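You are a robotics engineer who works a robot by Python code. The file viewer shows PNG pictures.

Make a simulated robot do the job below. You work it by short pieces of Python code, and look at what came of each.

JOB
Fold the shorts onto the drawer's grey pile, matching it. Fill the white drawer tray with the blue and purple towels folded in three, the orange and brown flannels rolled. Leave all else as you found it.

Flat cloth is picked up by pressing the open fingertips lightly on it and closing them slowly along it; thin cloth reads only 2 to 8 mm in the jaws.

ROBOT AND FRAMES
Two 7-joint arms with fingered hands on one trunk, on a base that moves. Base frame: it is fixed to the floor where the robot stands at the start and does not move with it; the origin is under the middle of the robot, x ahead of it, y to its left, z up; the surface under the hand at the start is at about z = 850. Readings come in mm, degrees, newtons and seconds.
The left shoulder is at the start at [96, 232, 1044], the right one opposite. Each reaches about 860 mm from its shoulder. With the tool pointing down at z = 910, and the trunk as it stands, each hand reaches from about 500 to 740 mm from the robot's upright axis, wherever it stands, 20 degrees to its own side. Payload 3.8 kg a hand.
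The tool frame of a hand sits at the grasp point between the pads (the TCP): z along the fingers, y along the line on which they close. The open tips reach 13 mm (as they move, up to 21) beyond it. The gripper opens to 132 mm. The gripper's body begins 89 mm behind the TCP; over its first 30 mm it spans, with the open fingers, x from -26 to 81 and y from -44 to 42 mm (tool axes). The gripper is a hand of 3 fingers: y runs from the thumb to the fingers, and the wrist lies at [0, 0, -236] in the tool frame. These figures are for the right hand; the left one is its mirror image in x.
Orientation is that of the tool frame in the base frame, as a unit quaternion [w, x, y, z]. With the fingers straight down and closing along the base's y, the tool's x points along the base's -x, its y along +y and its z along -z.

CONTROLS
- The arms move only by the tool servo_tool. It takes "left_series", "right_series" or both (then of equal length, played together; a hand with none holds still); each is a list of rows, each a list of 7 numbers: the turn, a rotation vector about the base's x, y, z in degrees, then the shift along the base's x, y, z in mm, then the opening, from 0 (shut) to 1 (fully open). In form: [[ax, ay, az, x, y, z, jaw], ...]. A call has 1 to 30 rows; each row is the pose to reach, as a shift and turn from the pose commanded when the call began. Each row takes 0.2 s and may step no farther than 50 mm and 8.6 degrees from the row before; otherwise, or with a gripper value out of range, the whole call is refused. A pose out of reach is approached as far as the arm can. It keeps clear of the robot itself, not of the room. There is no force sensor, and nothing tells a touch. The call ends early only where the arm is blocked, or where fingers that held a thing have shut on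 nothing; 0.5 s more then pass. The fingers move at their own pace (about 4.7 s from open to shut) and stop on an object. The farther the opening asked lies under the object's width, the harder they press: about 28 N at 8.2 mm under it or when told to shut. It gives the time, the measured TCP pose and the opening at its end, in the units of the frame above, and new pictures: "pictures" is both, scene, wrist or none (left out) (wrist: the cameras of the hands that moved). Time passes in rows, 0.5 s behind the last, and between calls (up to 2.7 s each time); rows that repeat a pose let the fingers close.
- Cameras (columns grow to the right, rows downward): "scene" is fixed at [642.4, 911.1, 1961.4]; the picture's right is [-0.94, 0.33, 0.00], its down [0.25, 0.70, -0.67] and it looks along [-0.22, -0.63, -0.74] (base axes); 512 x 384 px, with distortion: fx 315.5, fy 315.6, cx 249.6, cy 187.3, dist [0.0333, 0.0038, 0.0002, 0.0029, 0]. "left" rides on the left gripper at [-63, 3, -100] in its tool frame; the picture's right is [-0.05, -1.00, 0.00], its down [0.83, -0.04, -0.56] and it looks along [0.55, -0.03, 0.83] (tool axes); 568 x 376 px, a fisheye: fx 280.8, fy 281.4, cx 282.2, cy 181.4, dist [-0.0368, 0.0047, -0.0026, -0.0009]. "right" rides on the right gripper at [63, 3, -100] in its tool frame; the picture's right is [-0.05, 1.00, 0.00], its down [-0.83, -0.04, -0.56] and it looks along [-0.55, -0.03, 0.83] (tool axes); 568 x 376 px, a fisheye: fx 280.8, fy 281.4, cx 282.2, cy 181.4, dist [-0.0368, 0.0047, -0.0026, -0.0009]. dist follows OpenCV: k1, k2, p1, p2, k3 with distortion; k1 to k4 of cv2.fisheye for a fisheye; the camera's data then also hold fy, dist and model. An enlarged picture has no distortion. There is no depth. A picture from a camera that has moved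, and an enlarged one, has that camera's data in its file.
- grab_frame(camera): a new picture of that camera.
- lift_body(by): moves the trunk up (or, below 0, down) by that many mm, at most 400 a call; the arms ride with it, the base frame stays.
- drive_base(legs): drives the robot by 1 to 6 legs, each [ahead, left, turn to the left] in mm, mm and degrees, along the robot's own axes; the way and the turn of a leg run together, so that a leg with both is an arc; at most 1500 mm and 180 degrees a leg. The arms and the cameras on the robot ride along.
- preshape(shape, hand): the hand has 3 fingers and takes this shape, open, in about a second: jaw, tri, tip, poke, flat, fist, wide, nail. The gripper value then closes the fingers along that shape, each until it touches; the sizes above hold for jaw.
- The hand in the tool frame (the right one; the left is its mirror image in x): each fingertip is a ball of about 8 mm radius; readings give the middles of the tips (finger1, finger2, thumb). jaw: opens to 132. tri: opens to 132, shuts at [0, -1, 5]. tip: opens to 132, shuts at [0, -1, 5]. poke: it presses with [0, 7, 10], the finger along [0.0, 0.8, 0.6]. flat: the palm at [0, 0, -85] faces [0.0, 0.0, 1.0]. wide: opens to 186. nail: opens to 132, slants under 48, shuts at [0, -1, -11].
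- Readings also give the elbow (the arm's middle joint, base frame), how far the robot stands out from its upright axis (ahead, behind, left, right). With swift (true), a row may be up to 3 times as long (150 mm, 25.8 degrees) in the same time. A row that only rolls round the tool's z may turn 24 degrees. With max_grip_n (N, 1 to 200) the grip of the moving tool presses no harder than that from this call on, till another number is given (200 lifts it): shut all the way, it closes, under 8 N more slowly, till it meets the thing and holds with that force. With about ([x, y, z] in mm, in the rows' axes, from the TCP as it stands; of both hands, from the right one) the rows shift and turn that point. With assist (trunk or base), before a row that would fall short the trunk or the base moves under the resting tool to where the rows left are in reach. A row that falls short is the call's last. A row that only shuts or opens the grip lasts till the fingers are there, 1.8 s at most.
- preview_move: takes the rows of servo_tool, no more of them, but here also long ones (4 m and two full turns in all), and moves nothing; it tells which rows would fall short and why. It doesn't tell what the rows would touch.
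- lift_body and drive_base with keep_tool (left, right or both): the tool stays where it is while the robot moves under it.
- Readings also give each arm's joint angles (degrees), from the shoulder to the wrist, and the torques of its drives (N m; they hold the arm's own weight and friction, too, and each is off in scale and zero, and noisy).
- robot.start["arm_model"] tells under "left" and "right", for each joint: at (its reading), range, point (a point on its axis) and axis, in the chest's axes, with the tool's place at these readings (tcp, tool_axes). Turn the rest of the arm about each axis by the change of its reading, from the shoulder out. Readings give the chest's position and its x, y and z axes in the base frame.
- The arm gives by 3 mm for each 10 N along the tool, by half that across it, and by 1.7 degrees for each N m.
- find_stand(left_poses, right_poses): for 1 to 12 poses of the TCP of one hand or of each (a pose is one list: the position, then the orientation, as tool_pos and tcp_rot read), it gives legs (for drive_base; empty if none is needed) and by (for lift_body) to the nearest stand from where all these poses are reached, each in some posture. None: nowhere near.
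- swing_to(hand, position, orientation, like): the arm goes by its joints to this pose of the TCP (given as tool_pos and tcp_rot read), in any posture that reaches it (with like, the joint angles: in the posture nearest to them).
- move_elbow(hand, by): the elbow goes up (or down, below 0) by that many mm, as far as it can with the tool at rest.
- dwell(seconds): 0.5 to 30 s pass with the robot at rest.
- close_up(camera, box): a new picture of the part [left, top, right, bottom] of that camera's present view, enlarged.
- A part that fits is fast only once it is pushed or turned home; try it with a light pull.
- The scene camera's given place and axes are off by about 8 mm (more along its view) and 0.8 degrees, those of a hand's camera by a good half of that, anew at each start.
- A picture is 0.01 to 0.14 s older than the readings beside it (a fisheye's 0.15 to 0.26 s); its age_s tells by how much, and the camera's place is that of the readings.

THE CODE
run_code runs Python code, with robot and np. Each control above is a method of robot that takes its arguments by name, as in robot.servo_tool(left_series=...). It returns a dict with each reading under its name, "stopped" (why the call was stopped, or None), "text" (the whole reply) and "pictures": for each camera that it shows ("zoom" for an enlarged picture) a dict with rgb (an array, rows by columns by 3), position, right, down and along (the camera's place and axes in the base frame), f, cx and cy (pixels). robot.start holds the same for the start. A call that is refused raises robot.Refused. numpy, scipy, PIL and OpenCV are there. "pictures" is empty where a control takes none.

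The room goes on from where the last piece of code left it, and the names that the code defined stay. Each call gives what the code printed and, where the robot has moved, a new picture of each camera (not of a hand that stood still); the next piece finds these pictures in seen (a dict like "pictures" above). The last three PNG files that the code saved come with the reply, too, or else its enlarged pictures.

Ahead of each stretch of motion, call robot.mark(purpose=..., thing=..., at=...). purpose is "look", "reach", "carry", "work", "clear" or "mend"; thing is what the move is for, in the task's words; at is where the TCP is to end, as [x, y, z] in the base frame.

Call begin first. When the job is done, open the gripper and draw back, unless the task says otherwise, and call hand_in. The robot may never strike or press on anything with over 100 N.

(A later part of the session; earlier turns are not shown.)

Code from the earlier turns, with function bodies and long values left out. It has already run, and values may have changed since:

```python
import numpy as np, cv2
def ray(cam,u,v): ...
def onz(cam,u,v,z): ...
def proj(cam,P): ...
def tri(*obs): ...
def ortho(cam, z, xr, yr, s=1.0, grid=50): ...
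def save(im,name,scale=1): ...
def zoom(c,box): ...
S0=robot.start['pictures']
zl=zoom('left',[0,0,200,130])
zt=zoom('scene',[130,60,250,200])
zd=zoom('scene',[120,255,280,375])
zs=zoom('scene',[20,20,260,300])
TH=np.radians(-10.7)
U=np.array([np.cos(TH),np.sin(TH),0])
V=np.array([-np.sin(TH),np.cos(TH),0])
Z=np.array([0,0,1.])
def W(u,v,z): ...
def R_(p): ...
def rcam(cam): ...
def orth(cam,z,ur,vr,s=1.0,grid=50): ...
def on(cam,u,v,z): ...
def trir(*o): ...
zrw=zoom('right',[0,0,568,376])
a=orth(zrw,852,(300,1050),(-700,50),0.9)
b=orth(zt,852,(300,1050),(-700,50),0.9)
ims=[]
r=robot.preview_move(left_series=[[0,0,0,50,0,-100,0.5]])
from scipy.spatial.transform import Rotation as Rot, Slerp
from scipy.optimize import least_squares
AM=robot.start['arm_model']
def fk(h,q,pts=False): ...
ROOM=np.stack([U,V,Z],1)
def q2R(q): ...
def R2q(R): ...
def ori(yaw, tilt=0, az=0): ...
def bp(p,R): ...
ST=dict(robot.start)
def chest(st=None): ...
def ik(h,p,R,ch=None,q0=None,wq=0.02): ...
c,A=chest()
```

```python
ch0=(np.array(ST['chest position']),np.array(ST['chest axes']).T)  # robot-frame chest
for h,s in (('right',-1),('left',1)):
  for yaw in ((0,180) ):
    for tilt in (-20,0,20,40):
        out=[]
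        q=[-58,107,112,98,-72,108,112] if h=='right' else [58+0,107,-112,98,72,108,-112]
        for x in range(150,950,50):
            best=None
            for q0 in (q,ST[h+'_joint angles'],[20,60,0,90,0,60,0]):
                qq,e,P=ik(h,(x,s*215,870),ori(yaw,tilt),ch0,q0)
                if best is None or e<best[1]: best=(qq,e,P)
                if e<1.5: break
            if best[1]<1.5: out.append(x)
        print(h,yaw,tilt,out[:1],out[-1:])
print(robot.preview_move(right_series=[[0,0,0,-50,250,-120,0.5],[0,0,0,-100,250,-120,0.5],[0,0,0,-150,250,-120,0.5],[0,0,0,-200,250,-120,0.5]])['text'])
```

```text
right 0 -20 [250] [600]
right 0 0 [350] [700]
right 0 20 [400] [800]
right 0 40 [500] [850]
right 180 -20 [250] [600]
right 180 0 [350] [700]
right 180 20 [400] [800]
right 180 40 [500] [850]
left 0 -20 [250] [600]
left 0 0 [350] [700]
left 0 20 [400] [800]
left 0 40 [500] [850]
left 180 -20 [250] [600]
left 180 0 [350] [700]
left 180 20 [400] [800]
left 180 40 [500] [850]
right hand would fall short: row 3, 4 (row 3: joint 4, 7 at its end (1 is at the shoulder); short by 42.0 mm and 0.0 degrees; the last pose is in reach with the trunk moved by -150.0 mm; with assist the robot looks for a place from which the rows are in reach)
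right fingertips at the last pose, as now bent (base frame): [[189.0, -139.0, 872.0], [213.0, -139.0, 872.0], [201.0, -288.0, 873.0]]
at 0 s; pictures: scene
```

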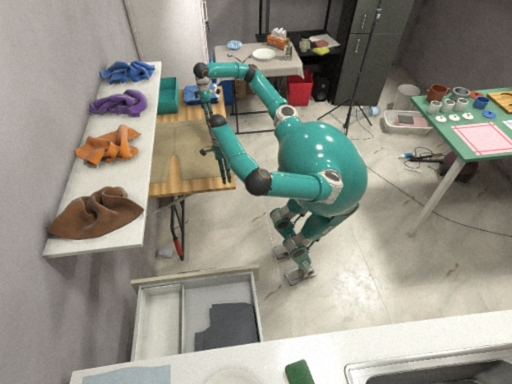

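```python
CMD={}
HH=('left','right')
def upd(r):
    for k,v in r.items():
        if k not in('pictures','text'): ST[k]=v
    if r.get('stopped'): print('STOPPED:',r['stopped'])
    return r
def meas(h): return ROOM.T@np.array(ST[h+'_tool_pos'],float),ROOM.T@q2R(ST[h+'_tcp_rot'])
def sync(hs=HH):
    for h in hs:
        p,R=meas(h);CMD[h]=[p,R,CMD[h][2] if h in CMD else 132.]
sync()
def base():
    x,y,t=ST['robot x, y, heading'];p=R_([x,y,0]);return np.array([p[0],p[1],t-np.degrees(TH)])
def show(hs=HH):
    for h in hs:
        p,R=meas(h)
        print(h,'tcp',p.round(1),'cmd',CMD[h][0].round(1),'z',R[:,2].round(2),'y',R[:,1].round(2),'w',ST[h+'_grip_width'],'elbow',R_(ST[h+'_elbow']),'\n   q',ST[h+'_joint angles'],'tq',ST[h+'_joint torques'],'\n   tips',ST[h+'_fingertips'])
    print('base',base().round(1),'chest',chest()[0].round(),'trunk',ST['trunk travel left (down, up)'],'out',ST['stands out'],'t',ST['time'])
def mark(purpose,thing,p): robot.mark(purpose=purpose,thing=thing,at=[float(x) for x in W(*p)])
def leg(frm,to):
    d=np.array(to[:2],float)-frm[:2];a=np.radians(frm[2]);dt=to[2]-frm[2];t=np.radians(dt)
    b=np.array([[np.cos(a),np.sin(a)],[-np.sin(a),np.cos(a)]])@d
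    if abs(t)>1e-4:
        M=np.array([[np.sin(t),-(1-np.cos(t))],[1-np.cos(t),np.sin(t)]])/t;b=np.linalg.solve(M,b)
    return [float(b[0]),float(b[1]),float(dt)]
def drive(*tos,keep=None):
    f=base();legs=[]
    for t in tos: legs.append(leg(f,t));f=np.array(t,float)
    kw={'keep_tool':keep} if keep else {}
    r=upd(robot.drive_base(legs=legs,**kw));sync();return r
def lift(by,keep=None):
    kw={'keep_tool':keep} if keep else {}
    r=upd(robot.lift_body(by=float(by),**kw));sync();return r
def plan(wps,v=35.,w=7.,smooth=1,start=None):
    # wps: {hand:[(p,R,opening mm[,min rows]),...]} same count per hand; None = as before. Returns absolute rows per hand
    hs=list(wps);n=len(wps[hs[0]]);cur={h:list((start or CMD)[h]) for h in hs};rows={h:[] for h in hs};first={h:list(cur[h]) for h in hs}
    for i in range(n):
        tg={};k=1
        for h in hs:
            x=wps[h][i];p=cur[h][0] if x[0] is None else np.array(x[0],float);R=cur[h][1] if x[1] is None else x[1];j=cur[h][2] if x[2] is None else x[2]
            tg[h]=[p,R,j]
            k=max(k,np.ceil(np.linalg.norm(p-cur[h][0])/v-1e-6),np.ceil(np.degrees(Rot.from_matrix(R@cur[h][1].T).magnitude())/w-1e-6),x[3] if len(x)>3 else 1)
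        k=int(k)
        for h in hs:
            rv=Rot.from_matrix(tg[h][1]@cur[h][1].T).as_rotvec()
            for s in range(1,k+1):
                f=s/k;rows[h].append([cur[h][0]+(tg[h][0]-cur[h][0])*f,Rot.from_rotvec(rv*f).as_matrix()@cur[h][1],tg[h][2]])
            cur[h]=tg[h]
    for _ in range(smooth):
        for h in hs:
            P=np.array([first[h][0]]+[r[0] for r in rows[h]])
            for i in range(1,len(P)-1): rows[h][i-1][0]=(P[i-1]+2*P[i]+P[i+1])/4
    return rows
def rel(h,rows):
    p0,R0,_=CMD[h]
    return [[float(x) for x in np.r_[np.degrees(ROOM@Rot.from_matrix(R@R0.T).as_rotvec()),ROOM@(p-p0),np.clip(j/132.,0,1)]] for p,R,j in rows]
def prev(rows):
    n=len(next(iter(rows.values())));idx=sorted(set(np.linspace(0,n-1,min(n,30)).round().astype(int)))
    t=robot.preview_move(**{h+'_series':rel(h,[rows[h][i] for i in idx]) for h in rows})['text']
    t='\n'.join(l for l in t.split('\n') if 'fingertips at' not in l);print(n,'rows:',t);return 'fall short' not in t
def run(rows,**kw):
    n=len(next(iter(rows.values())));nc=int(np.ceil(n/30));b=np.linspace(0,n,nc+1).round().astype(int)
    for a,e in zip(b[:-1],b[1:]):
        r=upd(robot.servo_tool(**{h+'_series':rel(h,rows[h][a:e]) for h in rows},**kw))
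        for h in rows: CMD[h]=[np.array(rows[h][e-1][0]),rows[h][e-1][1],rows[h][e-1][2]]
        bad=[h for h in rows if np.linalg.norm(meas(h)[0]-CMD[h][0])>12]
        if r['stopped'] or bad or 'short' in r['text']:
            print(r['text'][:500]);sync(list(rows) if (r['stopped'] or bad) else []);r['bad']=True;return r
    return r
def go(wps,v=35.,w=7.,smooth=1,check=True,**kw):
    rows=plan(wps,v,w,smooth)
    if check and not prev(rows): print('NOT RUN');return None
    return run(rows,**kw)
mark('reach','shorts',(395,-100,900))
drive((-170,-300,0));show()
```

```text
left tcp [ 267.6 -345.6 1003.6] cmd [ 267.6 -345.6 1003.6] z [-0.01 -0.   -1.  ] y [-0.  1. -0.] w 132.0 elbow [ 211.2  -56.9 1194.9] 
   q [145.5, 39.5, -77.7, 89.6, -62.3, 96.2, -5.9] tq [17.41, 5.36, 4.9, -1.2, 0.13, -0.32, -0.08] 
   tips [[-11.9, 74.2, 5.8], [12.5, 73.6, 5.4], [-0.3, -75.3, 3.7]]
right tcp [ 230.6 -765.9  997.2] cmd [ 230.6 -765.9  997.2] z [ 0.01 -0.   -1.  ] y [-0.  1. -0.] w 132.0 elbow [ -40. -845. 1129.] 
   q [-58.5, 106.8, 111.9, 97.6, -71.8, 108.5, 111.8] tq [5.92, -1.11, 4.97, -1.35, -0.05, 0.08, -0.02] 
   tips [[12.1, 74.5, 5.1], [-11.9, 74.1, 4.8], [-0.1, -74.7, 3.6]]
base [-1.675e+02 -3.027e+02 -1.000e-01] chest [-120. -303. 1030.] trunk [-330.0, 152.0] out [520.0, 280.0, 310.0, 610.0] t 3.3
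at 3 s; pictures: scene, right, left
```

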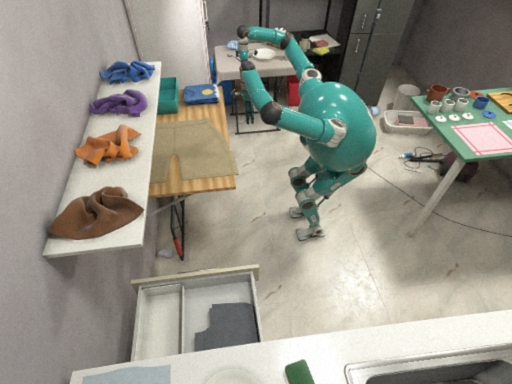

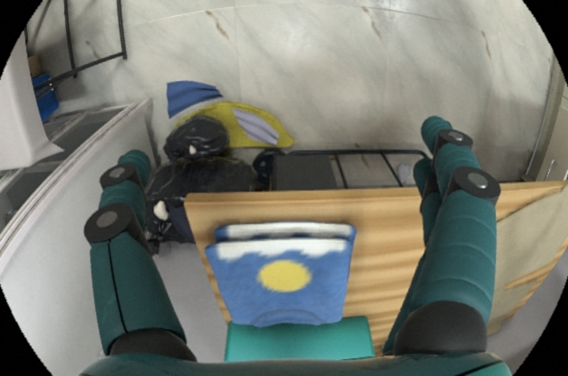

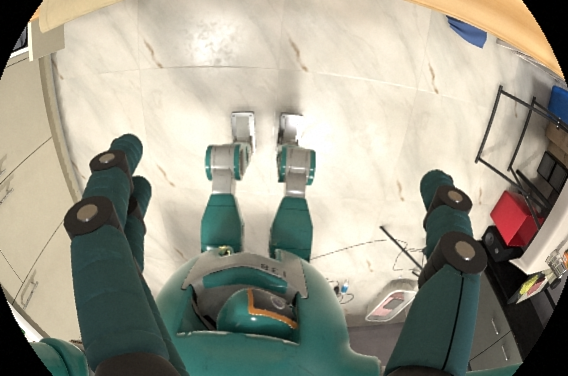

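```python
REF_table=zoom('scene',[140,70,250,200])
def grab(c): return robot.grab_frame(camera=c)['pictures'][c]
REF_scene=grab('scene')
save(orth(REF_table,852,(300,850),(-1000,50),1.1),'a.png')
r=go({'left':[((398,-101,905),ori(90),50)],'right':[((482,-507,905),ori(90),50)]},v=30)
show()
```

```text
13 rows: right hand would fall short: row 10, 11, 12, 13 (row 10: joint 2 at its end (1 is at the shoulder); short by 25.0 mm and 0.0 degrees; another posture of the arm reaches the last pose; with assist the robot looks for a place from which the rows are in reach)
NOT RUN
left tcp [ 267.6 -345.6 1003.6] cmd [ 267.6 -345.6 1003.6] z [-0.01 -0.   -1.  ] y [-0.  1. -0.] w 132.0 elbow [ 211.2  -56.9 1194.9] 
   q [145.5, 39.5, -77.7, 89.6, -62.3, 96.2, -5.9] tq [17.41, 5.36, 4.9, -1.2, 0.13, -0.32, -0.08] 
   tips [[-11.9, 74.2, 5.8], [12.5, 73.6, 5.4], [-0.3, -75.3, 3.7]]
right tcp [ 230.6 -765.9  997.2] cmd [ 230.6 -765.9  997.2] z [ 0.01 -0.   -1.  ] y [-0.  1. -0.] w 132.0 elbow [ -40. -845. 1129.] 
   q [-58.5, 106.8, 111.9, 97.6, -71.8, 108.5, 111.8] tq [5.92, -1.11, 4.97, -1.35, -0.05, 0.08, -0.02] 
   tips [[12.1, 74.5, 5.1], [-11.9, 74.1, 4.8], [-0.1, -74.7, 3.6]]
base [-1.675e+02 -3.027e+02 -1.000e-01] chest [-120. -303. 1030.] trunk [-330.0, 152.0] out [520.0, 280.0, 310.0, 610.0] t 3.3
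at 3 s; pictures: scene, a.png
```

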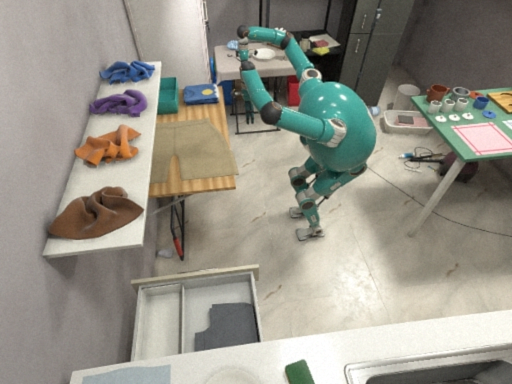

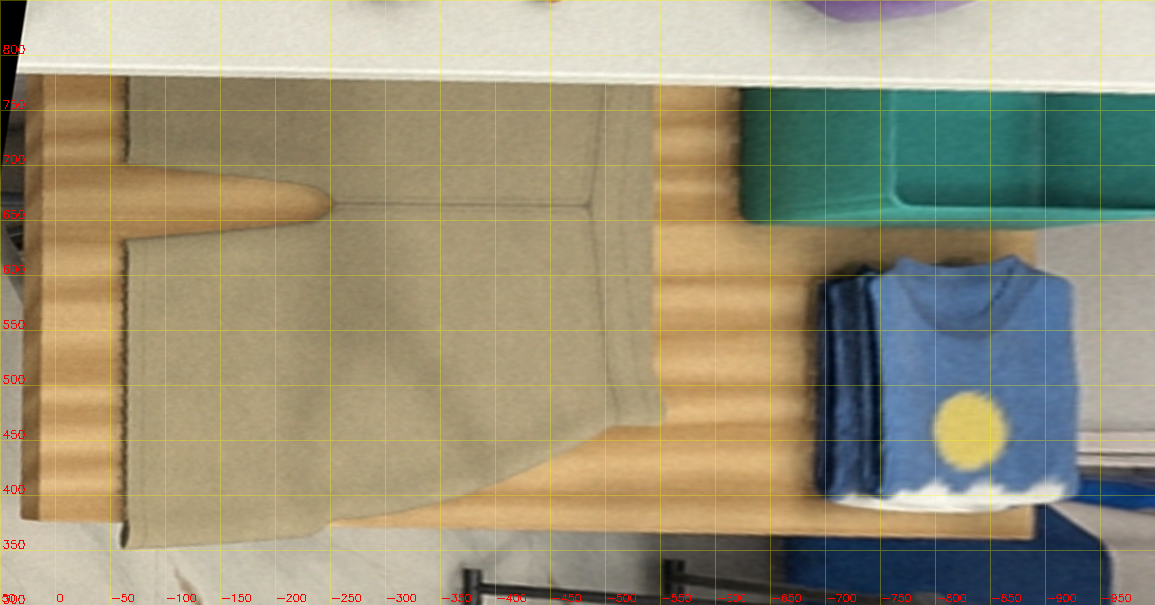

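```python
def rep(h,p,R,q0,ch=None):
    q,e,P=ik(h,p,R,ch,q0);print(h,np.round(p),q.round(),round(e,1),'elbow',P[3].round(),'wrist',P[5].round());return q
ql=rep('left',(398,-101,905),ori(90),ST['left_joint angles'])
for q0 in ([120,40,-70,70,-60,90,0],[100,40,-50,70,-60,90,0],[90,30,-30,70,-30,90,0]):
    rep('right',(482,-507,905),ori(-90),q0)
    rep('right',(482,-507,905),ori(90),q0[:6]+[150])
    rep('right',(482,-507,905),ori(90),q0[:6]+[-150])
zz=zoom('scene',[222,165,246,183]);save(zz['rgb'],'a.png')
```

```text
left [ 398 -101  905] [129.  68. -85.  89. -74.  91. -41.] 0.0 elbow [ 183.  106. 1128.] wrist [ 398. -101. 1141.]
right [ 482 -507  905] [125.  54. -79.  61. -80.  97. -55.] 0.0 elbow [ 223. -651. 1103.] wrist [ 482. -507. 1141.]
right [ 482 -507  905] [126.  54. -80.  61. -80.  96. 125.] 0.0 elbow [ 223. -651. 1105.] wrist [ 482. -507. 1141.]
right [ 482 -507  905] [ 165.   55. -145.  111.  -99.   38. -170.] 136.4 elbow [ 151. -637. 1253.] wrist [ 319. -474. 1067.]
right [ 482 -507  905] [119.  53. -66.  61. -89. 102. -55.] 0.0 elbow [ 228. -651. 1077.] wrist [ 482. -507. 1141.]
right [ 482 -507  905] [119.  53. -66.  61. -89. 102. 125.] 0.0 elbow [ 228. -651. 1077.] wrist [ 482. -507. 1141.]
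right [ 482 -507  905] [ 165.   55. -145.  111.  -99.   38. -170.] 136.4 elbow [ 151. -637. 1253.] wrist [ 319. -474. 1067.]
right [ 482 -507  905] [118.  52. -64.  61. -91. 103. -55.] 0.0 elbow [ 228. -650. 1074.] wrist [ 482. -507. 1141.]
right [ 482 -507  905] [118.  52. -64.  61. -91. 103. 125.] 0.0 elbow [ 228. -650. 1073.] wrist [ 482. -507. 1141.]
right [ 482 -507  905] [ 165.   55. -145.  111.  -99.   38. -170.] 136.4 elbow [ 151. -637. 1253.] wrist [ 319. -474. 1067.]
at 3 s; pictures: a.png
```

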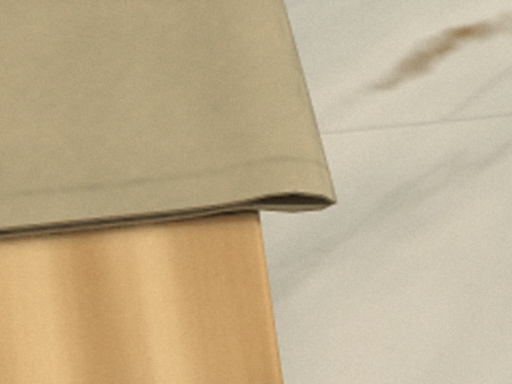

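```python
def swingsim(h,q1,n=9):
    q0=np.array(ST[h+'_joint angles']);c,A=chest()
    for f in np.linspace(0,1,n):
        T,B,P=fk(h,q0+(np.array(q1)-q0)*f,True);P=P@A.T+c
        print(round(f,2),(A@T+c).round(),'wrist',P[5].round(),'elbow',P[3].round())
q=rep('right',(440,-530,980),ori(-90),[122,53,-72,70,-80,98,-55]);swingsim('right',q)
q=rep('right',(440,-530,980),ori(90),[122,53,-72,70,-80,98,125]);swingsim('right',q)
for q0 in ([-58,107,112,70,-72,100,112],[-50,120,100,60,-80,100,112],[-60,125,110,60,-80,100,112]):
    rep('right',(482,-507,905),ori(90),q0)
```

```text
right [ 440 -530  980] [128.  62. -72.  70. -80. 106. -51.] 0.0 elbow [ 200. -685. 1127.] wrist [ 440. -530. 1216.]
0.0 [ 230. -766.  997.] wrist [ 229. -766. 1234.] elbow [ -40. -845. 1129.]
0.12 [ 219. -811.  991.] wrist [ 207. -822. 1227.] elbow [ -66. -855. 1109.]
0.25 [ 218. -836.  959.] wrist [ 199. -873. 1192.] elbow [ -74. -865. 1069.]
0.38 [ 239. -830.  913.] wrist [ 219. -899. 1138.] elbow [ -55. -867. 1021.]
0.5 [ 281. -788.  873.] wrist [ 271. -885. 1088.] elbow [  -7. -856.  983.]
0.62 [ 333. -717.  856.] wrist [ 342. -826. 1066.] elbow [  59. -830.  969.]
0.75 [ 381. -637.  869.] wrist [ 406. -733. 1084.] elbow [ 128. -789.  990.]
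0.88 [ 416. -569.  910.] wrist [ 442. -626. 1138.] elbow [ 181. -739. 1046.]
1.0 [ 440. -530.  980.] wrist [ 440. -530. 1216.] elbow [ 200. -685. 1127.]
right [ 440 -530  980] [128.  62. -72.  70. -80. 106. 129.] 0.0 elbow [ 200. -685. 1127.] wrist [ 440. -530. 1216.]
0.0 [ 230. -766.  997.] wrist [ 229. -766. 1234.] elbow [ -40. -845. 1129.]
0.12 [ 219. -811.  991.] wrist [ 207. -822. 1227.] elbow [ -66. -855. 1109.]
0.25 [ 218. -836.  959.] wrist [ 199. -873. 1192.] elbow [ -74. -865. 1069.]
0.38 [ 239. -830.  913.] wrist [ 219. -899. 1138.] elbow [ -55. -867. 1021.]
0.5 [ 281. -788.  873.] wrist [ 271. -885. 1088.] elbow [  -7. -856.  983.]
0.62 [ 333. -717.  856.] wrist [ 342. -826. 1066.] elbow [  59. -830.  969.]
0.75 [ 381. -637.  869.] wrist [ 406. -733. 1084.] elbow [ 128. -789.  990.]
0.88 [ 416. -569.  910.] wrist [ 442. -626. 1138.] elbow [ 181. -739. 1046.]
1.0 [ 440. -530.  980.] wrist [ 440. -530. 1216.] elbow [ 200. -685. 1127.]
right [ 482 -507  905] [-50. 145.  90.  80. -75.  75. 128.] 71.5 elbow [ 138. -728. 1123.] wrist [ 390. -566. 1132.]
right [ 482 -507  905] [-50. 145.  90.  80. -75.  75. 128.] 71.5 elbow [ 138. -728. 1123.] wrist [ 390. -566. 1132.]
right [ 482 -507  905] [-50. 145.  90.  80. -75.  75. 128.] 71.5 elbow [ 138. -728. 1123.] wrist [ 390. -566. 1132.]
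at 3 s; pictures: none, as the robot has not moved
```

```python
def swing(h,p,R,like=None):
    x=bp(p,R);kw={'like':[float(a) for a in like]} if like is not None else {}
    r=upd(robot.swing_to(hand=h,position=x[:3],orientation=x[3:],**kw));sync([h]);return r
try:
    q=rep('right',(440,-530,990),ori(-90),[122,53,-72,70,-80,98,-55])
    r=swing('right',(440,-530,990),ori(-90),q);print(r['text'][:200])
    r=go({'left':[((398,-101,905),ori(90),50)],'right':[((482,-507,905),ori(-90),50)]},v=30)
except robot.Refused as e: print('refused',e)
show()
```

```text
right [ 440 -530  990] [129.  61. -71.  68. -80. 107. -52.] 0.0 elbow [ 201. -682. 1132.] wrist [ 440. -530. 1226.]
time: 10.4
left_tool_pos: [198.7, -390.1, 1003.5]
left_tcp_rot: [-0.003, 0.091, 0.996, 0.0]
left_grip_width: 132.0
left_shape: jaw
left_fingertips: [[-11.9, 74.2, 5.8], [12.5, 73.6, 5.4], [-0.3, -75.3
10 rows: every row is in reach
left tcp [ 397.7 -101.   904.5] cmd [ 398. -101.  905.] z [-0. -0. -1.] y [-0.  1. -0.] w 49.2 elbow [ 184.3  107.1 1119.1] 
   q [126.7, 67.4, -81.5, 89.1, -75.6, 92.9, -40.0] tq [17.88, 4.31, 5.97, -0.43, 0.0, -0.27, -0.04] 
   tips [[-12.1, 31.2, 4.5], [11.9, 32.6, 4.5], [-0.3, -33.6, 3.6]]
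right tcp [ 481.9 -506.4  905.4] cmd [ 482. -507.  905.] z [ 0. -0. -1.] y [ 0.01 -1.    0.  ] w 49.0 elbow [ 223.8 -651.8 1092.9] 
   q [123.1, 53.7, -74.1, 60.8, -83.9, 98.6, -55.1] tq [21.73, 3.02, 4.38, 0.17, -0.05, -0.1, 0.0] 
   tips [[12.0, 33.1, 5.3], [-12.8, 33.7, 4.9], [-0.5, -33.8, 4.3]]
base [-1.677e+02 -3.029e+02 -1.000e-01] chest [-120. -304. 1029.] trunk [-330.0, 152.0] out [740.0, 280.0, 480.0, 410.0] t 12.8
at 13 s; pictures: scene, right, left
```

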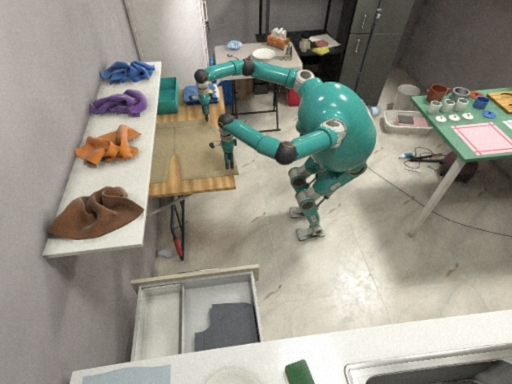

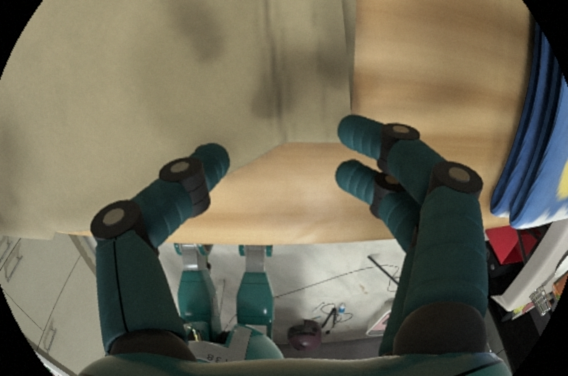

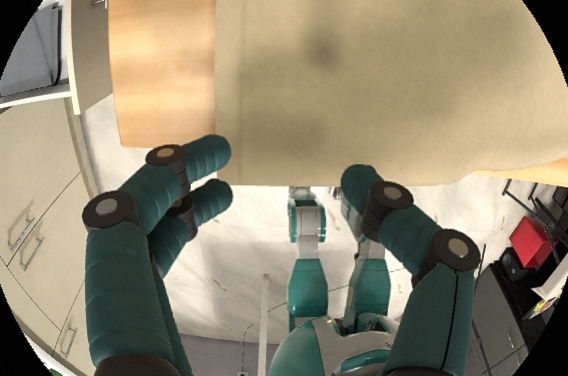

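```python
L1,R1=seen['left'],seen['right']
print('table corner',trir((L1,120,146),(S0['left'],298,149)))
print('hem corner',trir((L1,219,184),(S0['left'],355,184)))
print('waist corner',trir((R1,352,143),(S0['right'],118,63)))
print('waist notch',trir((R1,284,143),(S0['right'],155,62)))
def draw_tips(im,h,ur,vr,s):
    p,R=meas(h)
    for t in ST[h+'_fingertips']:
        x=p+R@np.array(t);cv2.circle(im,(int((vr[1]-x[1])*s),int((ur[1]-x[0])*s)),int(8*s),(0,0,255),1)
    return im
a=draw_tips(orth(L1,852,(320,520),(-220,20),2.5,20),'left',(320,520),(-220,20),2.5)
b=draw_tips(orth(R1,852,(380,580),(-630,-390),2.5,20),'right',(380,580),(-630,-390),2.5)
save(np.hstack([a,b]),'a.png')
```

```text
table corner (array([379.1,   8.8, 855.2]), array([2.1, 2.1]))
hem corner (array([354.8, -62.1, 858.3]), array([1.4, 1.4]))
waist corner (array([ 466.9, -549.1,  846.2]), array([1.1, 1.1]))
waist notch (array([ 467.1, -505.6,  844.4]), array([0.7, 0.7]))
at 13 s; pictures: a.png
```

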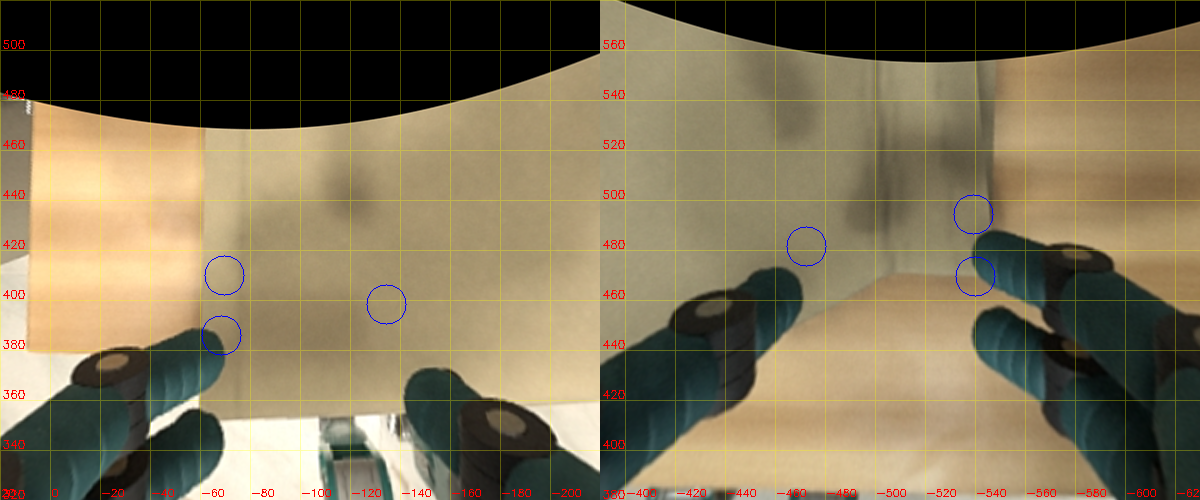

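```python
def jac(h):
    q=np.array(ST[h+'_joint angles']);c,A=chest();J=np.zeros((3,7))
    for i in range(7):
        d=np.zeros(7);d[i]=0.01;J[:,i]=A@(fk(h,q+d)[0]-fk(h,q-d)[0])/np.radians(0.02)/1000
    return J
TQ={}
def tare(hs=HH):
    for h in hs: TQ[h]=np.array(ST[h+'_joint torques'])
def force(h): return (-np.linalg.lstsq(jac(h).T,np.array(ST[h+'_joint torques'])-TQ[h],rcond=None)[0]).round(1)
tare()
r=go({'left':[((399,-87,875),None,None),((399,-87,863),None,None,3)],'right':[((488,-521,875),None,None),((488,-521,863),None,None,3)]},v=15)
show();print(force('left'),force('right'))
```

```text
6 rows: every row is in reach
left tcp [398.7 -87.3 863.2] cmd [399. -87. 863.] z [ 0.  0. -1.] y [-0.  1.  0.] w 49.8 elbow [ 181.6  116.5 1105. ] 
   q [123.1, 68.8, -84.0, 91.0, -77.6, 87.7, -41.0] tq [17.01, 3.3, 5.14, -1.22, -0.04, -0.22, -0.03] 
   tips [[-12.1, 31.2, 4.5], [11.9, 32.6, 4.5], [-0.3, -33.6, 3.6]]
right tcp [ 487.7 -520.1  866.5] cmd [ 488. -521.  863.] z [ 0.01  0.   -1.  ] y [ 0.01 -1.   -0.  ] w 50.0 elbow [ 223.6 -661.  1074.1] 
   q [118.9, 54.4, -74.5, 61.2, -85.1, 94.5, -56.7] tq [18.11, 2.51, 3.12, 0.09, -0.16, -0.08, -0.05] 
   tips [[12.0, 33.1, 5.3], [-12.8, 33.7, 4.9], [-0.5, -33.8, 4.3]]
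base [-1.677e+02 -3.029e+02 -1.000e-01] chest [-121. -304. 1030.] trunk [-330.0, 152.0] out [740.0, 280.0, 490.0, 420.0] t 15.0
[-2.2  0.8  3.2] [-0.4  0.5  6. ]
at 15 s; pictures: scene, right, left
```

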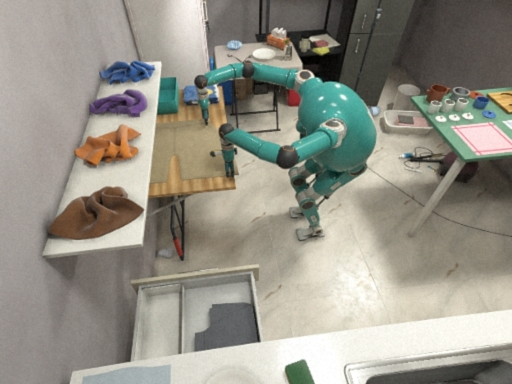

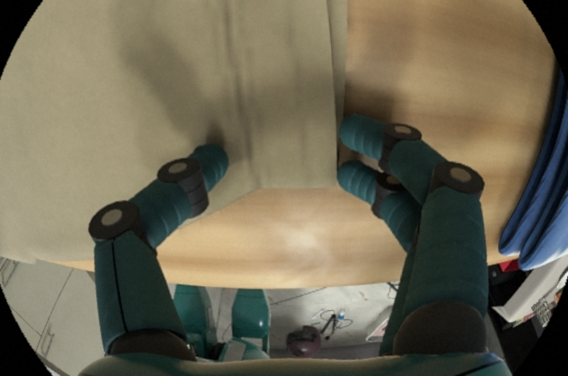

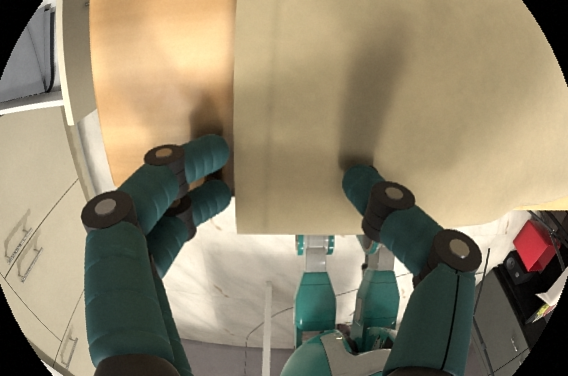

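```python
def closing(hs,dz=None,to=0,step=4.5,extra=3):
    n=int(np.ceil(max(CMD[h][2]-to for h in hs)/step));rows={}
    for h in hs:
        p,R,j=CMD[h];d=np.zeros(3) if dz is None else np.array(dz[h],float)
        rows[h]=[[p+d*min(1,(i+1)/2),R,(lambda x: x if x>12 else to)(j+(to-j)*min(1,(i+1)/n))] for i in range(n+extra)]
    return rows
r=run(closing(HH,{'left':(0,0,-2.5),'right':(0,0,0)},extra=1))
show();print(force('left'),force('right'))
a=zoom('left',[184,90,384,270]);b=zoom('right',[184,90,384,270]);save(np.hstack([a['rgb'],b['rgb']]),'a.png')
```

```text
left tcp [399.2 -87.4 860.3] cmd [399.  -87.  860.5] z [ 0.  0. -1.] y [-0.  1.  0.] w 6.5 elbow [ 182.2  118.1 1104. ] 
   q [122.9, 68.8, -84.1, 91.1, -77.8, 87.4, -40.9] tq [17.21, 5.4, 5.11, -0.8, -0.26, 0.11, -0.09] 
   tips [[-12.4, 6.6, 3.4], [12.0, 6.0, 3.9], [-0.1, -4.8, 0.6]]
right tcp [ 487.9 -519.   865.2] cmd [ 488. -521.  863.] z [ 0.01  0.   -1.  ] y [ 0.01 -1.   -0.  ] w 11.2 elbow [ 224.3 -659.8 1073.8] 
   q [118.9, 54.2, -74.7, 61.2, -85.1, 94.5, -56.6] tq [18.88, 3.99, 2.93, -0.69, -0.66, 0.61, -0.03] 
   tips [[11.5, 5.8, 2.2], [-12.1, 9.0, 3.2], [0.1, -8.2, 0.8]]
base [-1.677e+02 -3.029e+02 -1.000e-01] chest [-121. -304. 1030.] trunk [-330.0, 152.0] out [740.0, 280.0, 490.0, 420.0] t 20.0
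[ 0.2 -2.5  0.6] [0.4 3.1 3.8]
at 20 s; pictures: scene, right, left, a.png
```

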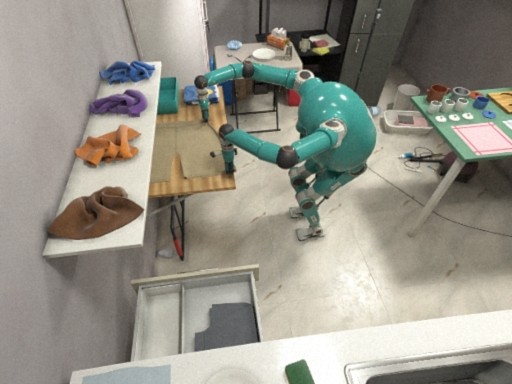

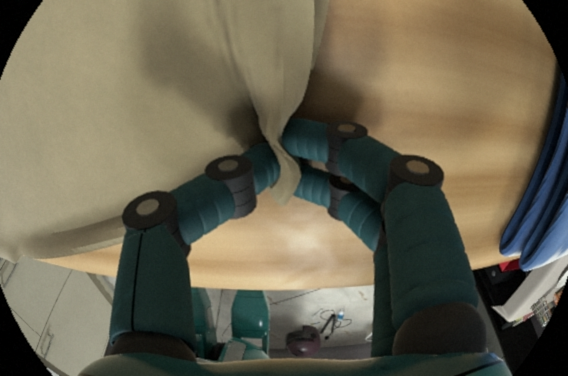

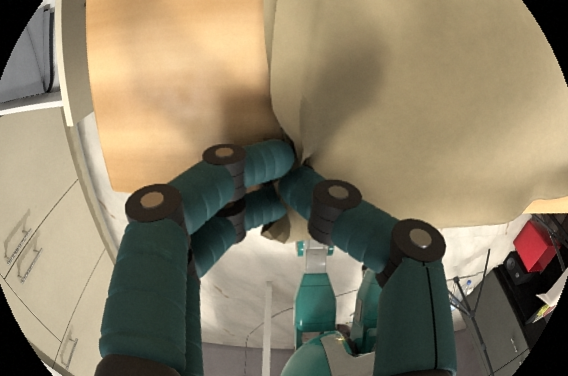

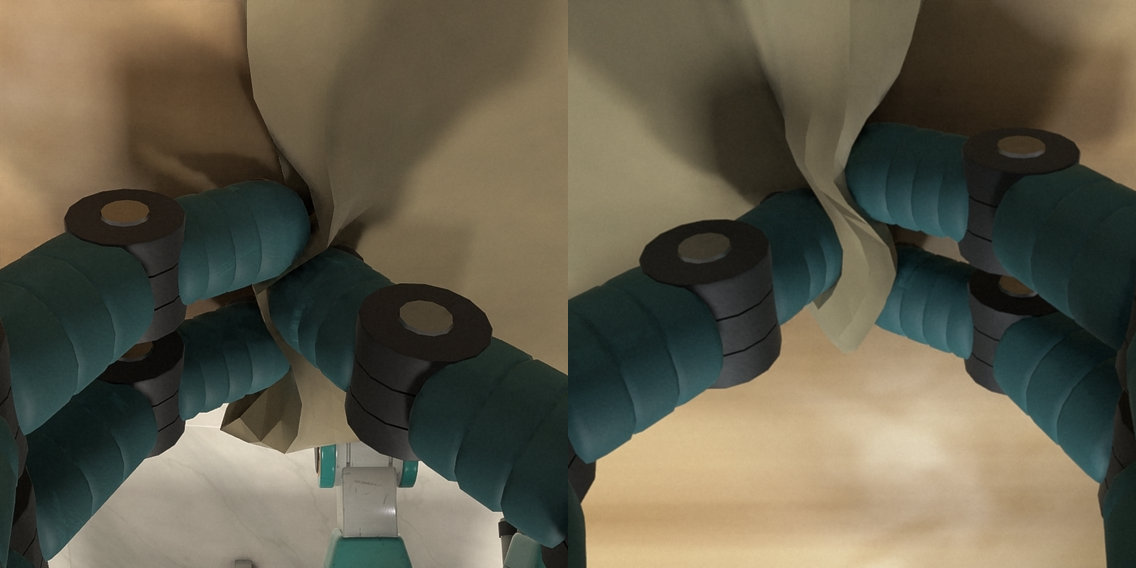

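```python
mark('work','shorts',(190,-90,915))
r=go({'left':[((390,-88,880),None,None,2),((190,-90,915),ori(90,-8),None)],'right':[((479,-520,882),None,None,2),((279,-518,905),ori(-90,-8),None)]},v=22)
show()
z=zoom('scene',[140,100,270,210]);save(z['rgb'],'a.png',2);save(orth(z,852,(150,850),(-700,50),1.0),'b.png')
```

```text
12 rows: every row is in reach
left tcp [190.1 -90.3 914.6] cmd [190. -90. 915.] z [-0.14 -0.   -0.99] y [-0.  1. -0.] w 5.8 elbow [ 101.6  184.1 1137. ] 
   q [128.8, 87.5, -77.0, 130.1, -60.8, 92.7, -18.1] tq [12.25, 1.88, 4.39, -1.16, 0.29, 0.02, -0.05] 
   tips [[-12.8, 4.9, 3.0], [12.0, 6.0, 3.9], [-0.1, -4.8, 0.6]]
right tcp [ 279.1 -517.9  905.1] cmd [ 279. -518.  905.] z [-0.14  0.   -0.99] y [ 0. -1. -0.] w 10.5 elbow [ 147.6 -765.1 1102.1] 
   q [117.9, 77.9, -68.8, 111.4, -68.6, 99.3, -27.3] tq [15.27, 2.34, 4.61, -0.97, -0.01, 0.38, 0.0] 
   tips [[11.5, 5.8, 2.2], [-12.3, 8.0, 2.4], [0.1, -8.2, 0.8]]
base [-1.677e+02 -3.029e+02 -1.000e-01] chest [-121. -304. 1030.] trunk [-330.0, 152.0] out [550.0, 280.0, 550.0, 530.0] t 23.4
at 23 s; pictures: scene, right, left, a.png, b.png
```

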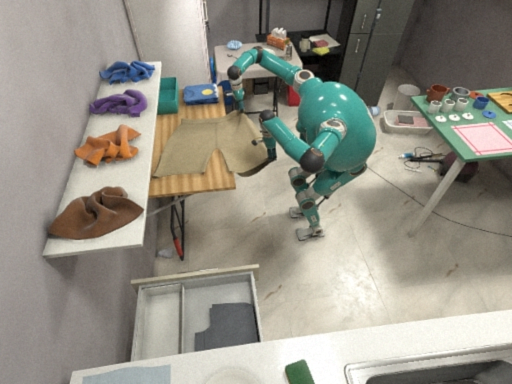

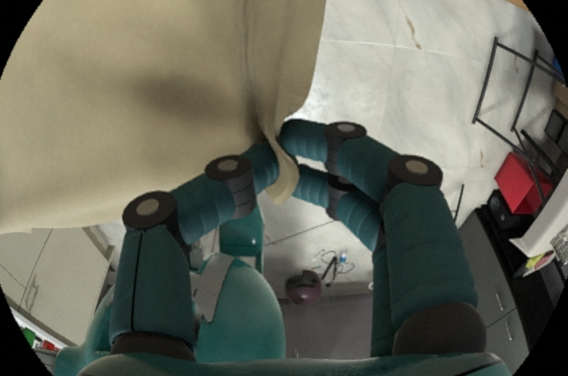

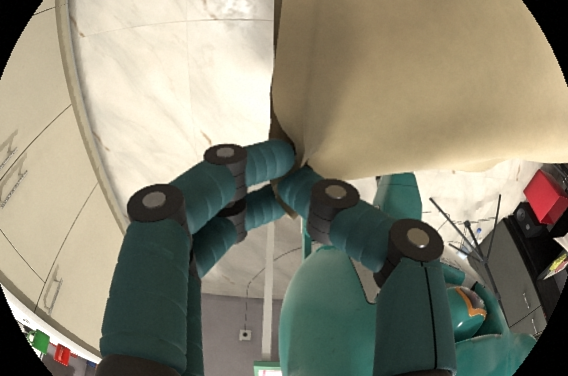

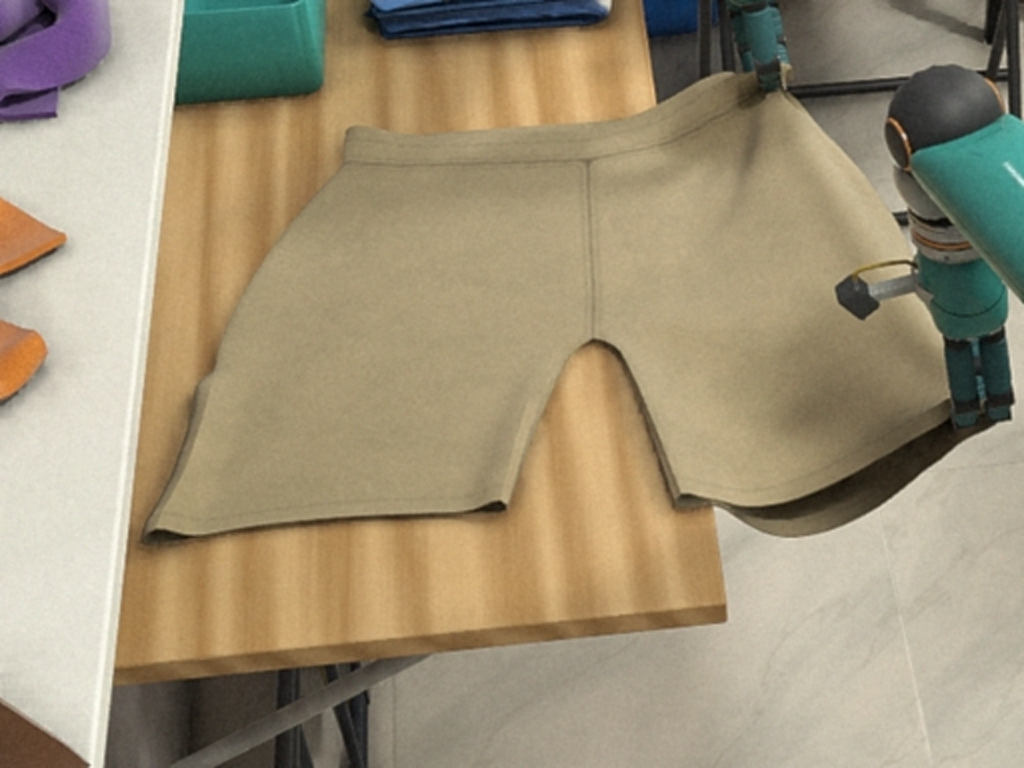

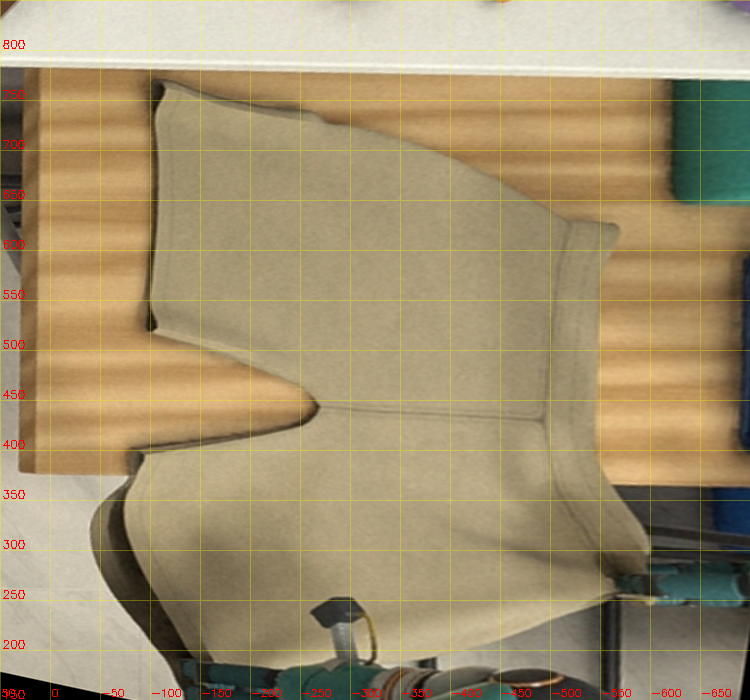

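```python
mark('work','shorts',(716,-108,880))
r=go({'left':[((245,-92,1012),ori(90,-4),None),((320,-95,1068),ori(90,0),None)],'right':[((303,-520,962),ori(-90,-4),None),((335,-522,992),ori(-90,0),None)]},v=25)
drive((-8,-303,0));show()
r=go({'left':[((580,-100,1030),ori(90,12),None),((668,-105,945),ori(90,20),None),((712,-108,888),ori(90,20),None)],
      'right':[((545,-528,962),ori(-90,0),None),((583,-532,915),ori(-90,0),None),((602,-535,884),ori(-90,0),None)]},v=22)
show()
z=zoom('scene',[140,100,270,210]);save(z['rgb'],'a.png',2);save(orth(z,856,(300,850),(-700,50),1.2),'b.png')
```

```text
9 rows: every row is in reach
left tcp [ 478.4  -94.4 1067.7] cmd [ 478.4  -94.4 1067.7] z [ 0.  0. -1.] y [-0.  1.  0.] w 5.8 elbow [ 301.3  118.2 1190. ] 
   q [144.6, 73.2, -77.7, 92.1, -62.5, 109.8, -34.2] tq [15.25, 0.42, 4.88, -1.93, -0.05, -0.18, -0.04] 
   tips [[-12.8, 4.9, 3.0], [12.0, 6.0, 3.9], [-0.1, -4.8, 0.6]]
right tcp [ 493.7 -521.1  991.6] cmd [ 493.7 -521.1  991.6] z [-0.    0.01 -1.  ] y [ 0.   -1.   -0.01] w 10.5 elbow [ 315.4 -743.5 1134. ] 
   q [127.5, 74.4, -66.7, 98.4, -70.8, 106.4, -33.2] tq [16.29, 1.86, 5.23, -1.72, -0.11, 0.26, -0.06] 
   tips [[11.5, 5.8, 2.2], [-12.3, 8.0, 2.4], [0.1, -8.2, 0.8]]
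base [-1.430e+01 -3.031e+02  2.000e-01] chest [  39. -304. 1030.] trunk [-330.0, 151.0] out [590.0, 280.0, 490.0, 510.0] t 27.6
15 rows: every row is in reach
left tcp [ 712.  -109.3  888.4] cmd [ 712. -108.  888.] z [ 0.34 -0.   -0.94] y [ 0.  1. -0.] w 4.5 elbow [ 379.    51.2 1098. ] 
   q [124.5, 55.2, -83.6, 66.0, -90.7, 75.6, -50.7] tq [20.41, 7.87, 4.3, -1.46, -0.79, -0.33, 0.06] 
   tips [[-12.8, 4.9, 3.0], [12.0, 6.0, 3.9], [-0.1, -4.8, 0.6]]
right tcp [ 601.4 -534.1  884.3] cmd [ 602. -535.  884.] z [-0.  0. -1.] y [ 0. -1. -0.] w 10.5 elbow [ 359.3 -705.5 1081.1] 
   q [117.5, 63.3, -71.3, 76.9, -83.5, 96.8, -49.4] tq [18.71, 4.15, 4.6, -1.08, -0.59, 0.42, -0.16] 
   tips [[11.5, 5.8, 2.2], [-12.3, 8.0, 2.4], [0.1, -8.2, 0.8]]
base [-1.390e+01 -3.031e+02  2.000e-01] chest [  38. -304. 1030.] trunk [-330.0, 151.0] out [760.0, 280.0, 430.0, 470.0] t 31.1
at 31 s; pictures: scene, right, left, a.png, b.png
```

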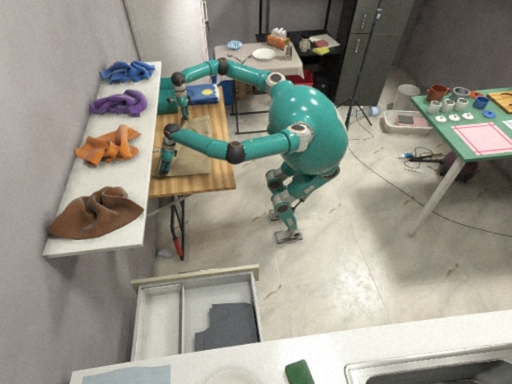

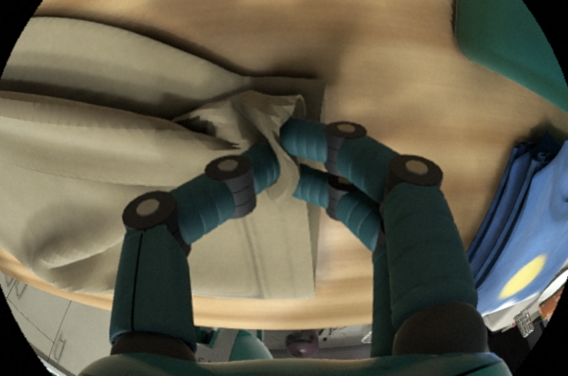

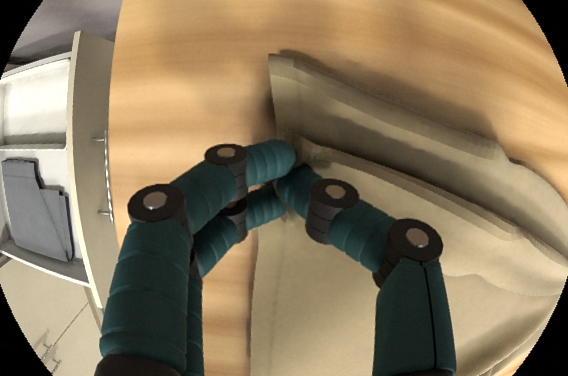

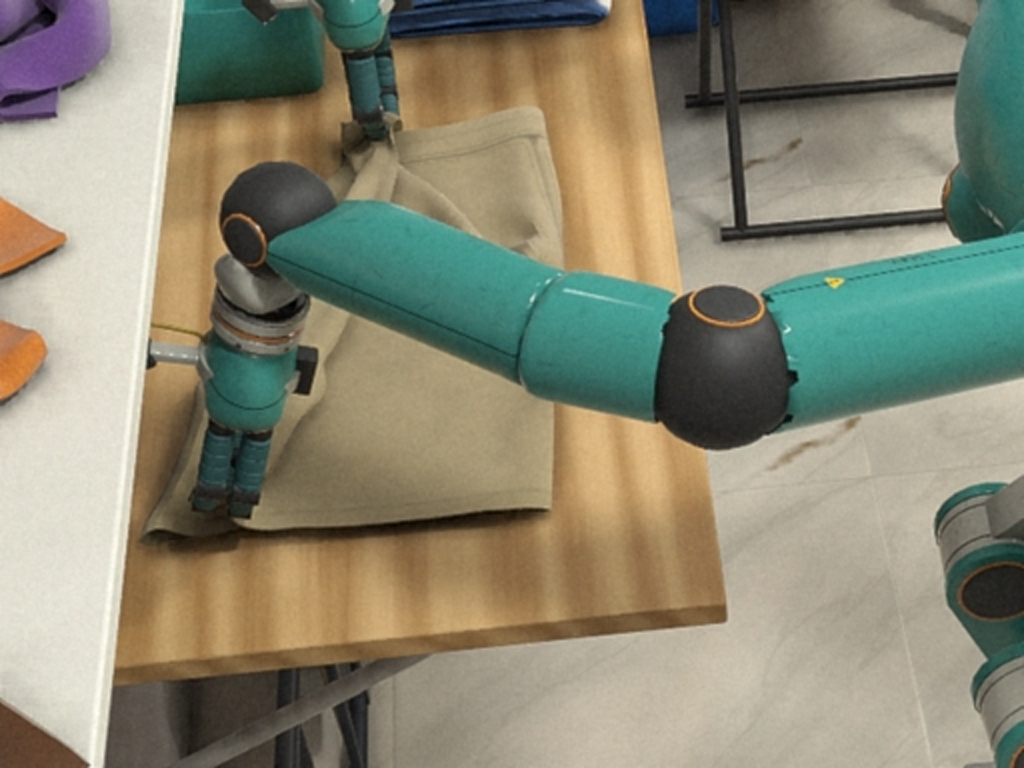

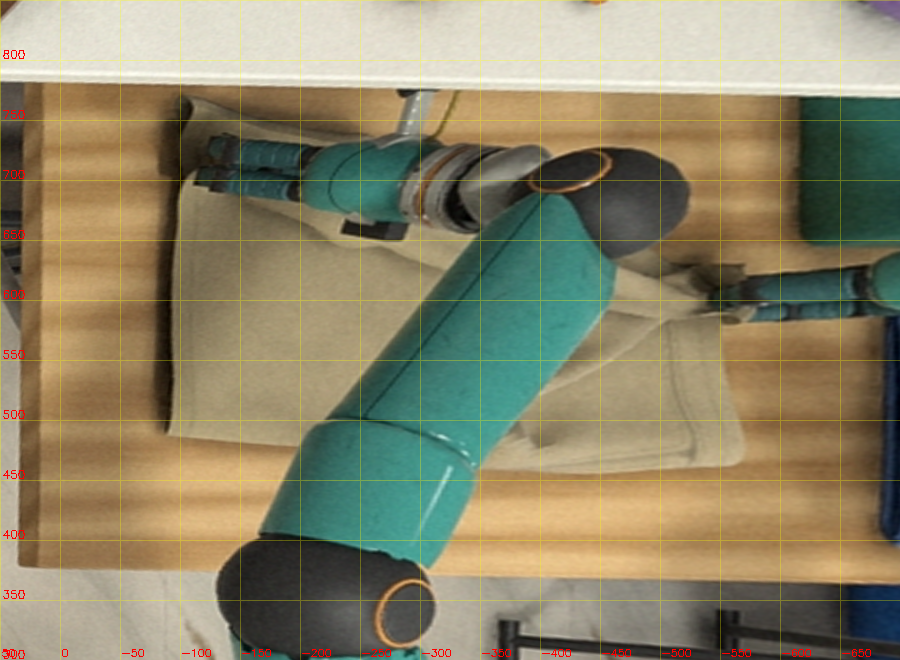

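```python
a=zoom('left',[100,0,568,376]);b=zoom('right',[0,0,420,376]);save(np.hstack([a['rgb'],b['rgb']]),'a.png',1.2)
a=zoom('left',[220,30,420,250]);b=zoom('right',[150,50,350,250]);save(np.hstack([a['rgb'],b['rgb']]),'b.png',1.2)
zc=zoom('left',[0,20,130,290]);save(zc['rgb'],'c.png',1.5)
```

```text
at 31 s; pictures: a.png, b.png, c.png
```

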